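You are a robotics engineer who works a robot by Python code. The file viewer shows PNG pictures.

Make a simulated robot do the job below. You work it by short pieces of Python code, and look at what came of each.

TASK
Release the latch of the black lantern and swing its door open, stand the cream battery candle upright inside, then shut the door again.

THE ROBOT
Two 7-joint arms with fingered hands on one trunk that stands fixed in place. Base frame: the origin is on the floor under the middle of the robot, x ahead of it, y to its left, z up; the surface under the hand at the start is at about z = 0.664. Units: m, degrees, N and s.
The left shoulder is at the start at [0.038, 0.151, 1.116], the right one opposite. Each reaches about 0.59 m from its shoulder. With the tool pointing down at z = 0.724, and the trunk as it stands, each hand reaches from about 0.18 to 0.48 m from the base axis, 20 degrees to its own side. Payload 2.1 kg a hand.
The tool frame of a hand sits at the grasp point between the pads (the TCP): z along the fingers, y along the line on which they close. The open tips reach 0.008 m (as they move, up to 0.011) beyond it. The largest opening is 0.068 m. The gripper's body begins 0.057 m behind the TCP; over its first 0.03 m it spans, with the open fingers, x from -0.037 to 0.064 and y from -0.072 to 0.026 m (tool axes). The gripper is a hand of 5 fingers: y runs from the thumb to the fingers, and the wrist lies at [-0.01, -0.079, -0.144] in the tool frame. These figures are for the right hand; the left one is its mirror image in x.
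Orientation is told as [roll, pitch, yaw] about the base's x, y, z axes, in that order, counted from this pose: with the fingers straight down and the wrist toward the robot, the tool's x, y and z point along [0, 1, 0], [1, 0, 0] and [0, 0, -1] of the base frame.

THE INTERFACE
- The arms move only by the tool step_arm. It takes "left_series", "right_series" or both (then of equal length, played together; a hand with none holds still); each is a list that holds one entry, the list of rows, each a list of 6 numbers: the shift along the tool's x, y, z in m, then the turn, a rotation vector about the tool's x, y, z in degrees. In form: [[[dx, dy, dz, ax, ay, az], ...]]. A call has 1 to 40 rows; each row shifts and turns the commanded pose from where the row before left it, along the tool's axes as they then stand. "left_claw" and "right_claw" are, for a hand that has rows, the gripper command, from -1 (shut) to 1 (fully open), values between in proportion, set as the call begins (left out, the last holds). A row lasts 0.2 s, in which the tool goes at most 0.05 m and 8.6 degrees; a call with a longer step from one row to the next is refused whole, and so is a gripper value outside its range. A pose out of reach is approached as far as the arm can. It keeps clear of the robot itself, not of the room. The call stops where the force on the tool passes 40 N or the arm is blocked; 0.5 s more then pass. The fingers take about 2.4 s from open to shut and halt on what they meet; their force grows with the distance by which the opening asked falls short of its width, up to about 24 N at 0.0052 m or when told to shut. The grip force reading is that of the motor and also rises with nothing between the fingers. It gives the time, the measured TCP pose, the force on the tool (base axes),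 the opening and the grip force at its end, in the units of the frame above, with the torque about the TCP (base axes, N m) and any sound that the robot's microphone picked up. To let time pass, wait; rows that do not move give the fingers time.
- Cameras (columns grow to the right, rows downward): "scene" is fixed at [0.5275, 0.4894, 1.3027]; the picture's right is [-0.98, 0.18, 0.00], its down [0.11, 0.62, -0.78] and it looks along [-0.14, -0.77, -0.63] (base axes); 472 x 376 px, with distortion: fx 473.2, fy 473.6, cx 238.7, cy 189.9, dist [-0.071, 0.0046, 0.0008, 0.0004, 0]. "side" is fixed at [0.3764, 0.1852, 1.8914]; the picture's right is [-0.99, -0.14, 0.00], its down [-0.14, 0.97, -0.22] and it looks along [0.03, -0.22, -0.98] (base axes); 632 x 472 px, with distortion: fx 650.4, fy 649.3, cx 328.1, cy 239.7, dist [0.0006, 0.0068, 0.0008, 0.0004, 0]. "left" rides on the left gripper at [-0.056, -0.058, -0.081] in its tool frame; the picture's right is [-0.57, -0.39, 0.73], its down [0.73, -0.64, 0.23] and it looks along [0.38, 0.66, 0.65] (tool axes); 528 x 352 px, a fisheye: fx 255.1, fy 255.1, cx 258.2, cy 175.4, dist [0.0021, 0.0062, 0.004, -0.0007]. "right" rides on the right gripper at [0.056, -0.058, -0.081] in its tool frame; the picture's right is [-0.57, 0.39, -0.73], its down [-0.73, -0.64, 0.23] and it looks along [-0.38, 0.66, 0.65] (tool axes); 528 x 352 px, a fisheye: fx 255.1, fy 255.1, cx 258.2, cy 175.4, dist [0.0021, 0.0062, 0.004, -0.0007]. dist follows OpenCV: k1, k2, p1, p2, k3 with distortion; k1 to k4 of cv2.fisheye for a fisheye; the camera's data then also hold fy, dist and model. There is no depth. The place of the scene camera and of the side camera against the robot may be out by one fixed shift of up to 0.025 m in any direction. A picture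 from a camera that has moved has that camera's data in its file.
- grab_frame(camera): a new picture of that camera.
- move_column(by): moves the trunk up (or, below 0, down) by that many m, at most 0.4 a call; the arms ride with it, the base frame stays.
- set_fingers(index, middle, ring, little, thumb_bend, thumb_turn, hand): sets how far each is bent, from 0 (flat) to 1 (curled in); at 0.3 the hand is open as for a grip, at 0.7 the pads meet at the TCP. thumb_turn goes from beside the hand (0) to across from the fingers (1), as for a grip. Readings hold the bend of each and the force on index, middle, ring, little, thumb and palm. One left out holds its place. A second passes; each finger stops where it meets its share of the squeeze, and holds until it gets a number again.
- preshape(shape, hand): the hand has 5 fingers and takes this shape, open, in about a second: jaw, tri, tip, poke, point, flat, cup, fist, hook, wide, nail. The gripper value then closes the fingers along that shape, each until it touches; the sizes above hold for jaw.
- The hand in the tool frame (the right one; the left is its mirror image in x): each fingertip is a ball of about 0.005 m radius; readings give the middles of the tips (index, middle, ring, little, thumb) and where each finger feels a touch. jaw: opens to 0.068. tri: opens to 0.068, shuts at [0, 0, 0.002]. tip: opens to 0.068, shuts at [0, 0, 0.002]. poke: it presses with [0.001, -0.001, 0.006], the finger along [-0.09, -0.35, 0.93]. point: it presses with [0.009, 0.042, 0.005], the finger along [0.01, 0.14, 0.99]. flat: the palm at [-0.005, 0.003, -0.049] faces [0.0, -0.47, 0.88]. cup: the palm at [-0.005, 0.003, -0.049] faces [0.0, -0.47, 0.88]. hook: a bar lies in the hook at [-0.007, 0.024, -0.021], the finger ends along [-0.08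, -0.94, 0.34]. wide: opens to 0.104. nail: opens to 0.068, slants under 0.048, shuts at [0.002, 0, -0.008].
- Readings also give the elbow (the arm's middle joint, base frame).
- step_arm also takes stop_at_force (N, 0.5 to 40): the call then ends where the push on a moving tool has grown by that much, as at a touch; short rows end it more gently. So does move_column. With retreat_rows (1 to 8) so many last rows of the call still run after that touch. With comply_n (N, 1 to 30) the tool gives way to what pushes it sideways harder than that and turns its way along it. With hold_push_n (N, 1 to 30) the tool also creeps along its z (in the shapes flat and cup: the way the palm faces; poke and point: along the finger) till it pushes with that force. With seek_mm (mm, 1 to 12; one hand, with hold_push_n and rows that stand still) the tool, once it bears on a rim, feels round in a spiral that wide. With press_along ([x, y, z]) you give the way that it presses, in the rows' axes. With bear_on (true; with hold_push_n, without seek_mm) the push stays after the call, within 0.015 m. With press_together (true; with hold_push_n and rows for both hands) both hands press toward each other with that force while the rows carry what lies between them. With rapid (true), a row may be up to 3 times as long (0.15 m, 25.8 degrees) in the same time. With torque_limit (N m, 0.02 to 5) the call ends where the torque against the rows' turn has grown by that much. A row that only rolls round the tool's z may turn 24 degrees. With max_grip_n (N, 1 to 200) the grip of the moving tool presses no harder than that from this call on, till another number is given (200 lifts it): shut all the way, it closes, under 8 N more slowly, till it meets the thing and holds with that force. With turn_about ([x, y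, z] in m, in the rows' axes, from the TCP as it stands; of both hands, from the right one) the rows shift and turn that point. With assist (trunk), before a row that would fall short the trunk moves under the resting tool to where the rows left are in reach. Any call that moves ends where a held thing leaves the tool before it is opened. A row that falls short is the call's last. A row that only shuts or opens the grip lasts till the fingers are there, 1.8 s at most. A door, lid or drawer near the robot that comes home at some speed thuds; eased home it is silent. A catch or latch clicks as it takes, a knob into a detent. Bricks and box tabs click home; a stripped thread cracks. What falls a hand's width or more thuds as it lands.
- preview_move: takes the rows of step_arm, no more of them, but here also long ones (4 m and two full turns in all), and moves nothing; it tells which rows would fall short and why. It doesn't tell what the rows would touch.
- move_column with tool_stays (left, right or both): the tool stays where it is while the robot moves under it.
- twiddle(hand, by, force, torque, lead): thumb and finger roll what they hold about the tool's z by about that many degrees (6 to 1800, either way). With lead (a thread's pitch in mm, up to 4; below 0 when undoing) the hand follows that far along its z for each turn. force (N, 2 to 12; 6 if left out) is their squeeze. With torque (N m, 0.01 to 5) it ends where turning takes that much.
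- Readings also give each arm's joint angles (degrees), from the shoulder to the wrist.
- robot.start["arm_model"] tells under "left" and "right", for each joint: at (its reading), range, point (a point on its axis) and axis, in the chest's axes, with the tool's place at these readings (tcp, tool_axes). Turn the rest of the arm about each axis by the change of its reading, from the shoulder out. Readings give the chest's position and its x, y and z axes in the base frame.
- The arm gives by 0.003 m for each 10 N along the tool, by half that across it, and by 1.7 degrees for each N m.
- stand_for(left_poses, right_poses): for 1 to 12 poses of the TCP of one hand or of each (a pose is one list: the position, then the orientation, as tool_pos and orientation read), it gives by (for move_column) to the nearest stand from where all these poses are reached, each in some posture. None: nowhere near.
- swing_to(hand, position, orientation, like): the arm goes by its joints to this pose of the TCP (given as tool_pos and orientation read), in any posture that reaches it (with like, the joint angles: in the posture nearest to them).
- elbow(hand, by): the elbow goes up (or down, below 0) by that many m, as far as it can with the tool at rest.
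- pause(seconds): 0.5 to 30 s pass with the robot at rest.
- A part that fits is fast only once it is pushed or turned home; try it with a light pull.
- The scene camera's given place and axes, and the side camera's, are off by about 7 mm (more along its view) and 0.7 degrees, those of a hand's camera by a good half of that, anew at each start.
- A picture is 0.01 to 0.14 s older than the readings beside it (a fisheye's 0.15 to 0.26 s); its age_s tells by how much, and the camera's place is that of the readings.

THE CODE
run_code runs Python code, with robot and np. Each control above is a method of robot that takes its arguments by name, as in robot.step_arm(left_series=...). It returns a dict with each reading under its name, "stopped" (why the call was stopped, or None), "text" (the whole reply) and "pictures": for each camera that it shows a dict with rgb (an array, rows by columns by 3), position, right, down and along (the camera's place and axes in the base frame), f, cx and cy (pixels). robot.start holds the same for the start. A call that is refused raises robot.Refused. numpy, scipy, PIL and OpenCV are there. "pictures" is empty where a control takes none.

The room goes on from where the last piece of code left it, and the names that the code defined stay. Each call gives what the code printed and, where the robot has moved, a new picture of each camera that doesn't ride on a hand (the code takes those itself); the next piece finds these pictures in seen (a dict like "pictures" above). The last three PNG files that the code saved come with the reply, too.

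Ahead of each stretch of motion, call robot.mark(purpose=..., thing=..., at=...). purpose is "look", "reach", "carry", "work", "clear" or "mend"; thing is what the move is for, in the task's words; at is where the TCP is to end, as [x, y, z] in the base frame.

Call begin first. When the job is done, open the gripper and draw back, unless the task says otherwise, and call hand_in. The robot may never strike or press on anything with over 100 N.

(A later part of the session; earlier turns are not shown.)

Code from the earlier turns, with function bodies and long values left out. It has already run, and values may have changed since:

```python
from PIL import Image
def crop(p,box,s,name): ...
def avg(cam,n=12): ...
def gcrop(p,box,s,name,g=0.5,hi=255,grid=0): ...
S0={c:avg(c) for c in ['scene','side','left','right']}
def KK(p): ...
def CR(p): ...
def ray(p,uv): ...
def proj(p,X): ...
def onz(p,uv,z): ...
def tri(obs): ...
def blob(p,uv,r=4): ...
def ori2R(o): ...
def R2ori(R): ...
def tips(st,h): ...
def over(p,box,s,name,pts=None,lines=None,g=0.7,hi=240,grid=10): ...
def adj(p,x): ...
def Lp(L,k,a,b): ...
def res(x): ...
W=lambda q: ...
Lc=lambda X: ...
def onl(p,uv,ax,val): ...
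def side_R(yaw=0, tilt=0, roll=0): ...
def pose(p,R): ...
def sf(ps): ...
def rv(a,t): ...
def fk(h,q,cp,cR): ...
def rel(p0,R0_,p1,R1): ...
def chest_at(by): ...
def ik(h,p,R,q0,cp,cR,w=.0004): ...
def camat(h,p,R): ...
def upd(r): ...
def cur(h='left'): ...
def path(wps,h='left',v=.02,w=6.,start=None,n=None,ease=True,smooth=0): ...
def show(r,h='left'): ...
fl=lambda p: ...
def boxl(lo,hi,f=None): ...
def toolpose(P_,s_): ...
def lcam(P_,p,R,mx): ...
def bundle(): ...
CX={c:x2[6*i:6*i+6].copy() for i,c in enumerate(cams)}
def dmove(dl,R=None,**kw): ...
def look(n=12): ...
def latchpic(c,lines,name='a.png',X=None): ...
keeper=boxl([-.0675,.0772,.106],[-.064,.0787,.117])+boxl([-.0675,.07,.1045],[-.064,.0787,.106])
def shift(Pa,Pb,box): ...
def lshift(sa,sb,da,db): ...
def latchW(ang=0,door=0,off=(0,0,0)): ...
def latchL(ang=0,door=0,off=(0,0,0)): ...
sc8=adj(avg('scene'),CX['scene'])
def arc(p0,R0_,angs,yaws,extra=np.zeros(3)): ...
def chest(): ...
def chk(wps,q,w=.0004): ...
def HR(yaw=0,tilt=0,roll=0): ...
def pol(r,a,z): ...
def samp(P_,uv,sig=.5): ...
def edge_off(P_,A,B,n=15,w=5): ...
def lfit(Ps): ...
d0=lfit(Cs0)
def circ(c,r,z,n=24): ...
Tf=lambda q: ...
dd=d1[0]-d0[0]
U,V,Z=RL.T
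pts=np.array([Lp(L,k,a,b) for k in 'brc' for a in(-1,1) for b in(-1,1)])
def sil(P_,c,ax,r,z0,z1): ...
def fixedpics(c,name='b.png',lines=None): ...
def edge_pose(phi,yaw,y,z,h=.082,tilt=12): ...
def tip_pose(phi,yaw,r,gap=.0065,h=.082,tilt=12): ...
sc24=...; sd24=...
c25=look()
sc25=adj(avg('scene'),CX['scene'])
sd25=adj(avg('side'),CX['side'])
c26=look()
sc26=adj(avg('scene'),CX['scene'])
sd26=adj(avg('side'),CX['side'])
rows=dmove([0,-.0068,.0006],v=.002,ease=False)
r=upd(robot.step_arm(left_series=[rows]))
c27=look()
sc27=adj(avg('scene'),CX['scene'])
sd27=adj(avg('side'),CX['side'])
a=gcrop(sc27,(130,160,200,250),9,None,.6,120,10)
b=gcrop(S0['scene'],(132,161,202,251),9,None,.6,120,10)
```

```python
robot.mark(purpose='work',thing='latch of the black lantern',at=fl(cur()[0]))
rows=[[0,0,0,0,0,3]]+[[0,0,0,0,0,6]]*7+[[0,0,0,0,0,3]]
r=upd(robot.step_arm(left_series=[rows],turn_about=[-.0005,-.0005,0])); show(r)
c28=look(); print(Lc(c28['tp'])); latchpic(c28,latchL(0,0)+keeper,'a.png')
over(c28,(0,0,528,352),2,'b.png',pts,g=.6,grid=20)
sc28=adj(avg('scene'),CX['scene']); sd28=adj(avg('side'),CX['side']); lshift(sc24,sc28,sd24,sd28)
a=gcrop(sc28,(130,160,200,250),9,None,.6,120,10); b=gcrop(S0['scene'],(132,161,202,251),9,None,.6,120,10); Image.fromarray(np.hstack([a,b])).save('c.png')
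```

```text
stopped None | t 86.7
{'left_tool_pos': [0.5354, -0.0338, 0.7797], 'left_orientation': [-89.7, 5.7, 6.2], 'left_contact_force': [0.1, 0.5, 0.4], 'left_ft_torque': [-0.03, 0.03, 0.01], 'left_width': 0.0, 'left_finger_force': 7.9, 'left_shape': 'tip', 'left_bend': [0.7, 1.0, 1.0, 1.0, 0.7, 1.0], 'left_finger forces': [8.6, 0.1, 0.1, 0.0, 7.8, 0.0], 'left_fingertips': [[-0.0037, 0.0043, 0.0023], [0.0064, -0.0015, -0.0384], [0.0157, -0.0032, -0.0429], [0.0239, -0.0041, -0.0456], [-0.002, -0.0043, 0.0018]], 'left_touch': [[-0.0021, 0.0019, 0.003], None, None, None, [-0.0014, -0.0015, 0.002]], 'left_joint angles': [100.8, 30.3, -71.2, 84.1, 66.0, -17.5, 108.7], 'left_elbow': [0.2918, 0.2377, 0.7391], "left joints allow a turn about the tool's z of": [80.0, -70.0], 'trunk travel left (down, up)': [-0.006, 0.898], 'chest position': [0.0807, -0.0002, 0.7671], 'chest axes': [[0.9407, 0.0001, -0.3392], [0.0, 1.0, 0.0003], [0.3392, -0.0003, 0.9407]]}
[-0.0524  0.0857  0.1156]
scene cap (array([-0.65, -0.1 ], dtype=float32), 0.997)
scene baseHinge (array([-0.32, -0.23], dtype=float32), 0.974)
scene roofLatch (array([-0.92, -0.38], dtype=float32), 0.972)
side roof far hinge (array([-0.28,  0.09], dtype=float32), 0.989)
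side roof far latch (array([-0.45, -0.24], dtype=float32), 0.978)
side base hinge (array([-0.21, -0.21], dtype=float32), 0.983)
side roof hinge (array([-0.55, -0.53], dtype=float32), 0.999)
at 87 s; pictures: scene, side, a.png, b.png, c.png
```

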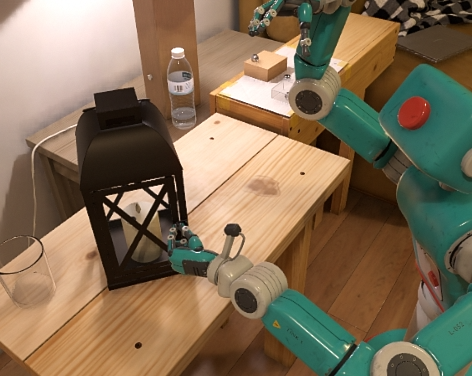

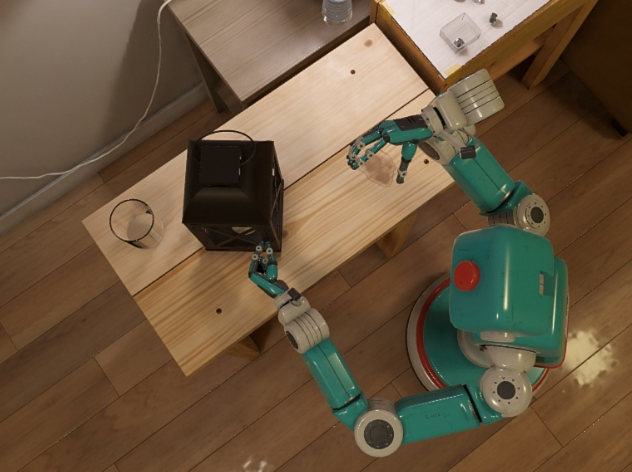

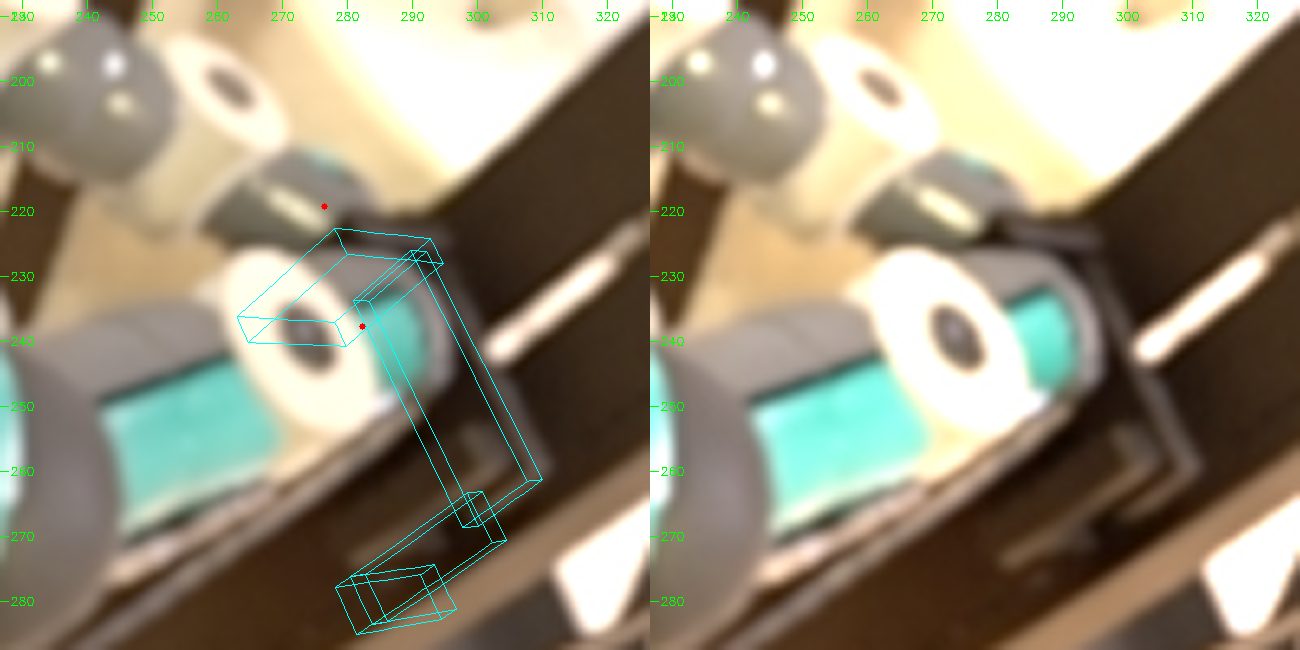

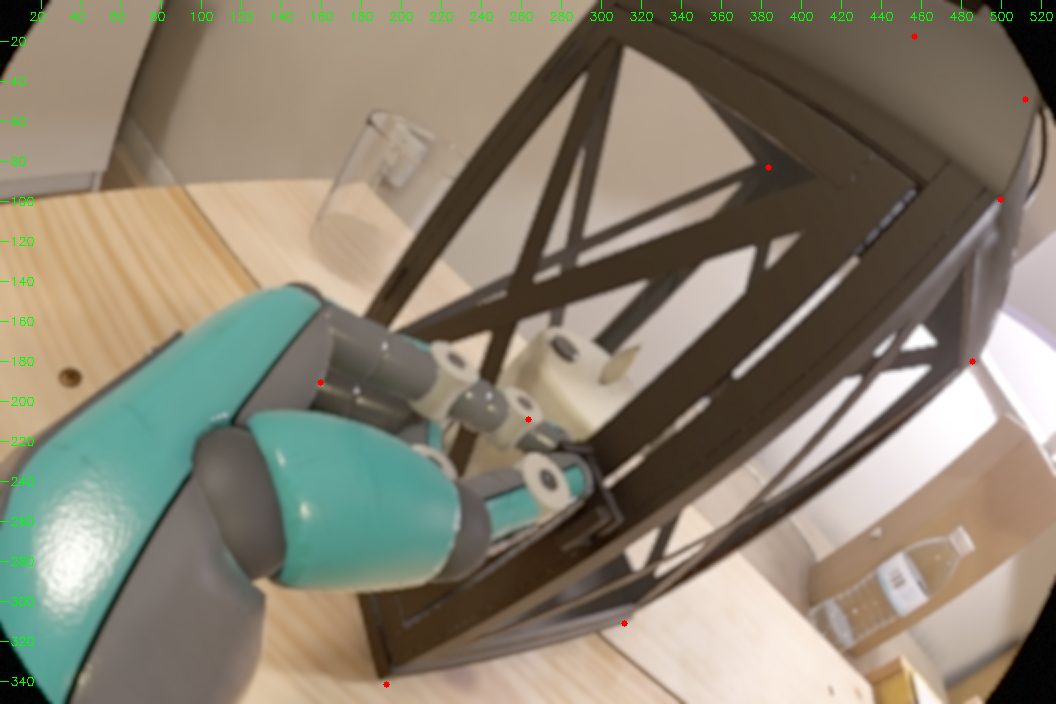

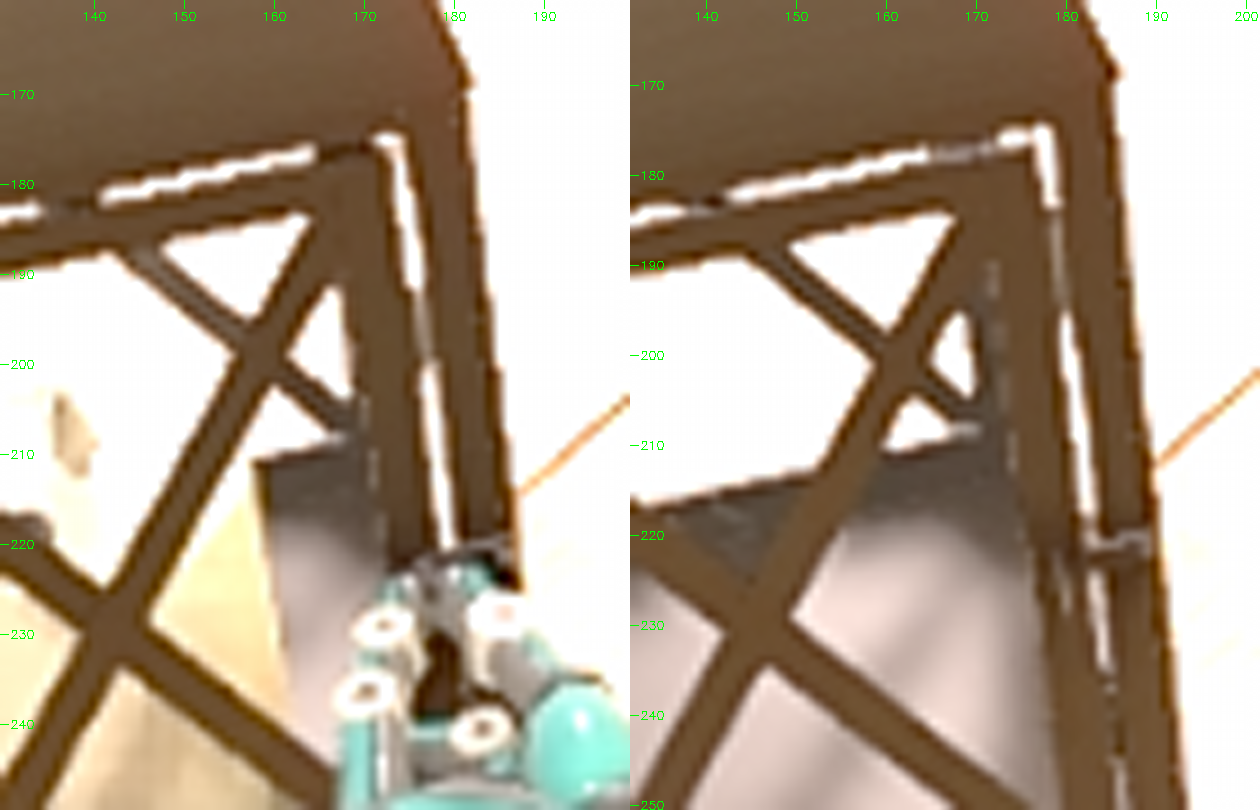

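```python
pE=W([-.10,.19,.15]); RE=HR(3,12,5)
robot.mark(purpose='clear',thing='latch of the black lantern',at=fl(pE))
r=upd(robot.step_arm(left_series=[[[0]*6]*4+[[0,0,-.003,0,0,0],[0,0,-.006,0,0,0],[0,0,-.007,0,0,0]]],left_claw=-.8)); show(r)
c29=look(); latchpic(c29,None,'a.png')
rows=path([(pE,RE)],v=.012); pv=robot.preview_move(left_series=[rows]); print(pv['text'][:100])
if 'every row' in pv['text']:
    r=upd(robot.step_arm(left_series=[rows],left_claw=1)); show(r)
c30=look(); gcrop(c30,(0,0,528,352),2,'b.png',.6,230)
sc30=adj(avg('scene'),CX['scene']); sd30=adj(avg('side'),CX['side'])
a=gcrop(sc30,(75,150,205,300),5,None,.6,200,10); b=gcrop(S0['scene'],(75,150,205,300),5,None,.6,200,10); Image.fromarray(np.hstack([a,b])).save('c.png')
d2=lfit({'side':sd30,'scene':sc30}); print('lantern moved in all',d2[0]-d0[0]+dd)
```

```text
stopped None | t 89.2
{'left_tool_pos': [0.5354, -0.0178, 0.7792], 'left_orientation': [-89.6, 5.9, 6.1], 'left_contact_force': [0.9, 0.6, 0.5], 'left_ft_torque': [-0.01, 0.01, 0.0], 'left_width': 0.0066, 'left_finger_force': 0.1, 'left_shape': 'tip', 'left_bend': [0.65, 0.94, 0.97, 0.97, 0.66, 1.0], 'left_finger forces': [0.0, 0.0, 0.1, 0.0, 0.0, 0.0], 'left_fingertips': [[-0.0015, 0.0075, 0.0032], [0.0057, -0.0033, -0.032], [0.0154, -0.0067, -0.0385], [0.0246, -0.0045, -0.0426], [0.0007, -0.0093, 0.002]], 'left_joint angles': [103.3, 34.0, -75.1, 85.1, 73.0, -14.8, 105.0], 'left_elbow': [0.2884, 0.2548, 0.748], "left joints allow a turn about the tool's z of": [80.0, -80.0], 'trunk travel left (down, up)': [-0.006, 0.898], 'chest position': [0.0788, -0.0005, 0.7665], 'chest axes': [[0.9408, 0.0, -0.3391], [0.0001, 1.0, 0.0002], [0.3391, -0.0002, 0.9408]]}
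every row is in reach
left fingertips at the last pose, as now bent (base frame): [[0.483, 0.064, 0.
stopped None | t 92.4
{'left_tool_pos': [0.474, 0.0659, 0.8132], 'left_orientation': [-78.6, 4.9, 11.8], 'left_contact_force': [-0.4, -0.4, 0.3], 'left_ft_torque': [-0.04, 0.0, 0.0], 'left_width': 0.0646, 'left_finger_force': 0.1, 'left_shape': 'tip', 'left_bend': [0.3, 0.93, 0.95, 0.96, 0.34, 0.98], 'left_finger forces': [0.0, 0.0, 0.0, 0.0, 0.1, 0.1], 'left_fingertips': [[-0.0002, 0.0372, 0.0013], [0.0056, -0.0029, -0.0307], [0.0159, -0.0054, -0.0376], [0.0233, -0.0062, -0.0413], [0.0009, -0.0394, 0.0006]], 'left_joint angles': [110.3, 58.1, -70.0, 109.1, 77.6, -33.0, 105.9], 'left_elbow': [0.2316, 0.3229, 0.7694], "left joints allow a turn about the tool's z of": [140.0, -120.0], 'trunk travel left (down, up)': [-0.006, 0.898], 'chest position': [0.0785, -0.0001, 0.7666], 'chest axes': [[0.9409, -0.0001, -0.3386], [0.0, 1.0, -0.0003], [0.3386, 0.0003, 0.9409]]}
lantern moved in all [ 0.0034 -0.0029 -0.0186]
at 92 s; pictures: scene, side, a.png, b.png, c.png
```

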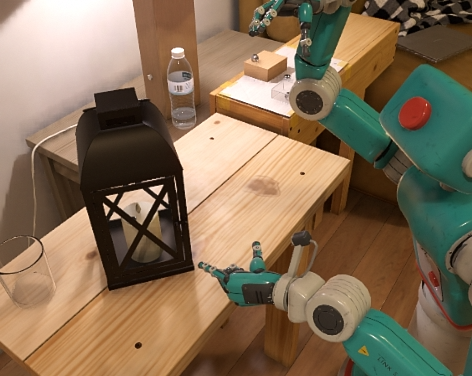

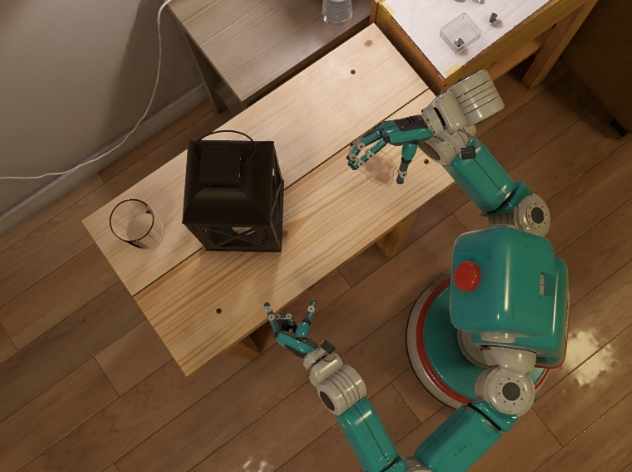

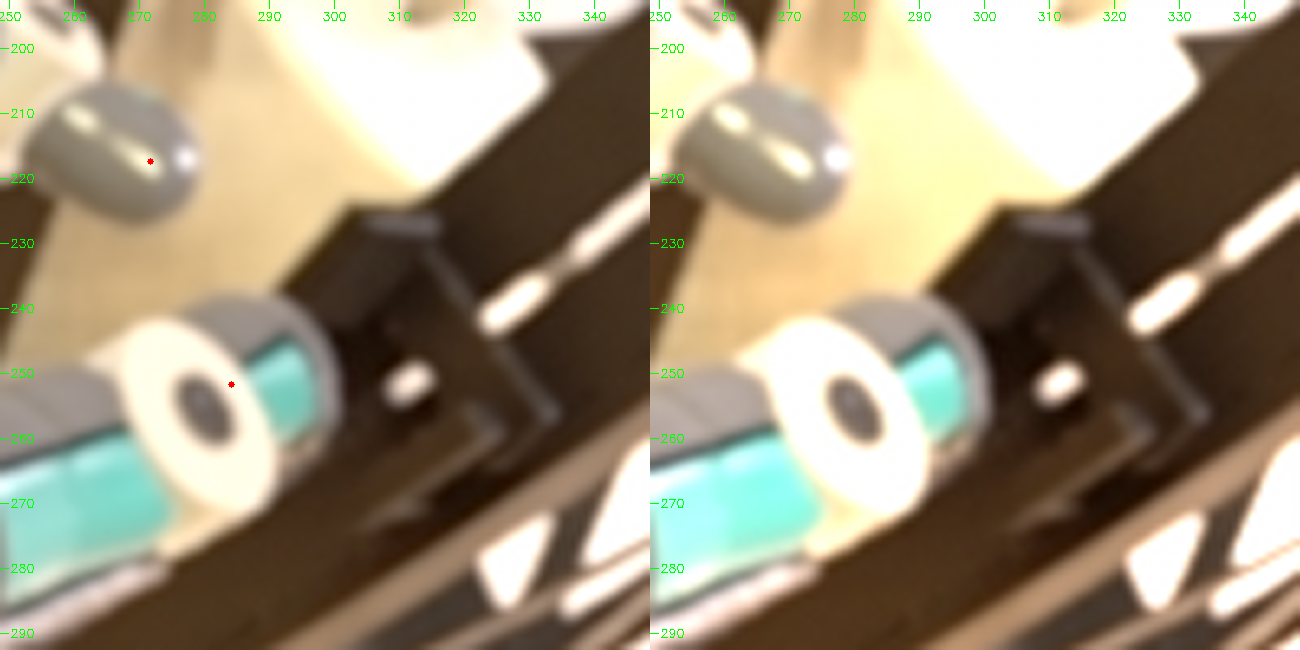

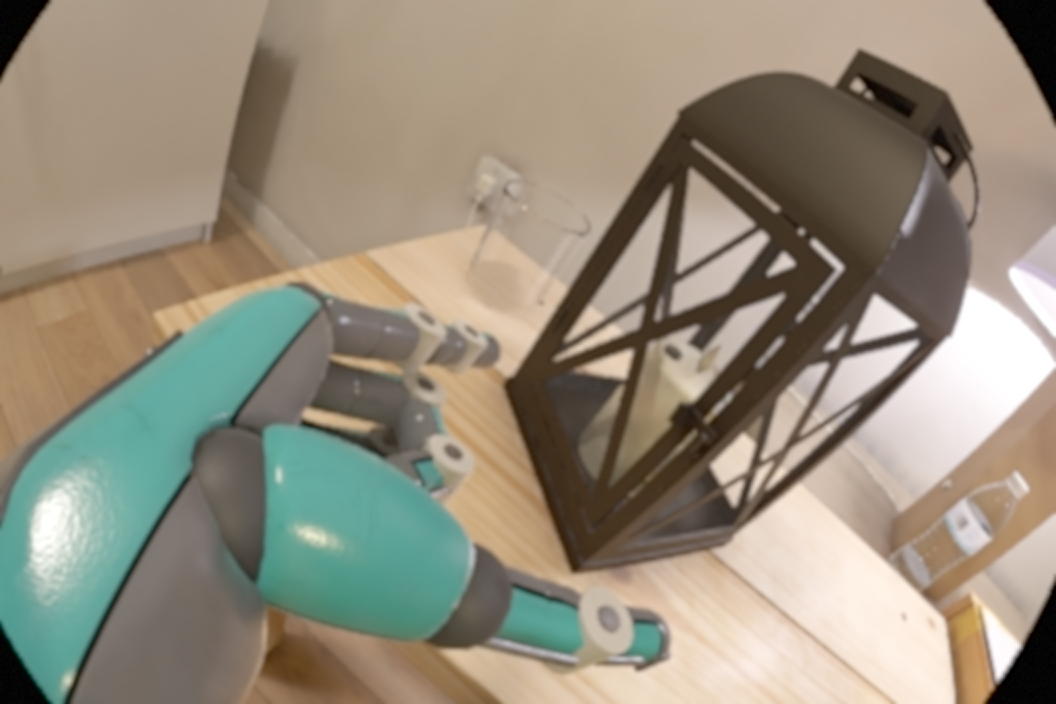

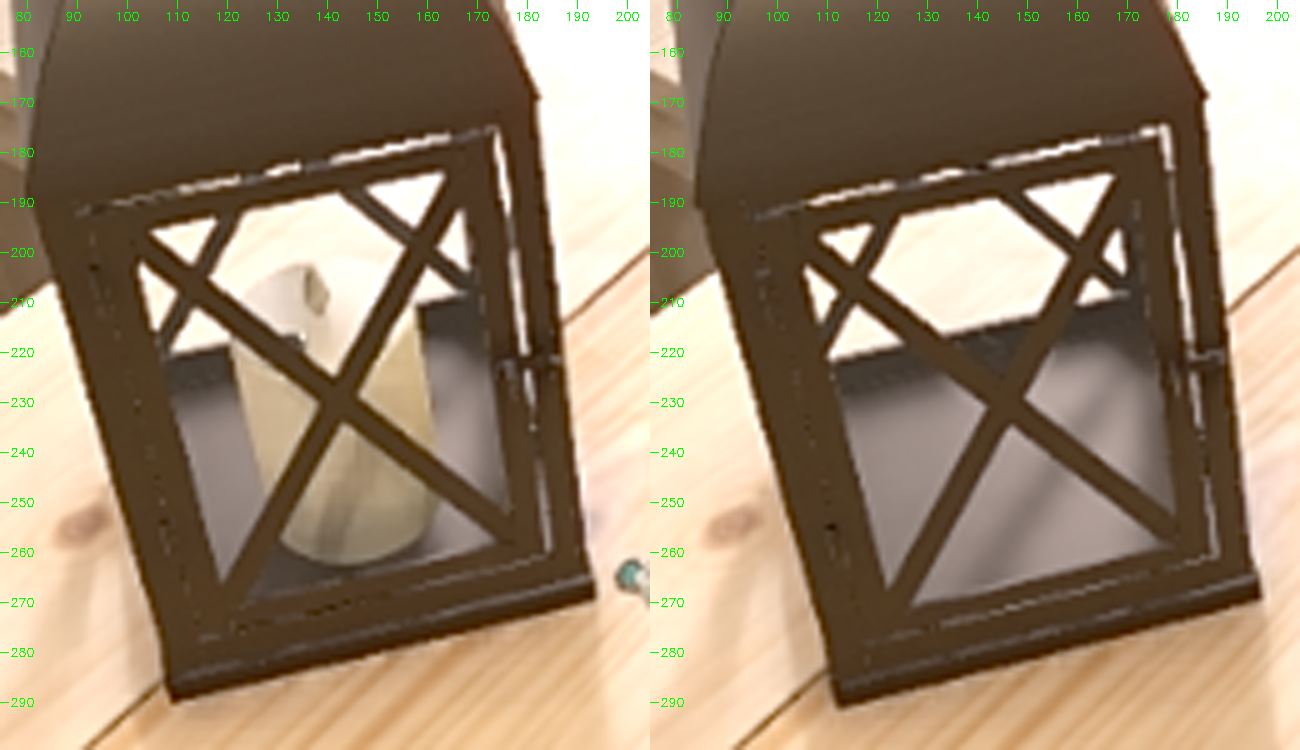

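Request:
hand_in()

```text
Handed in.
```

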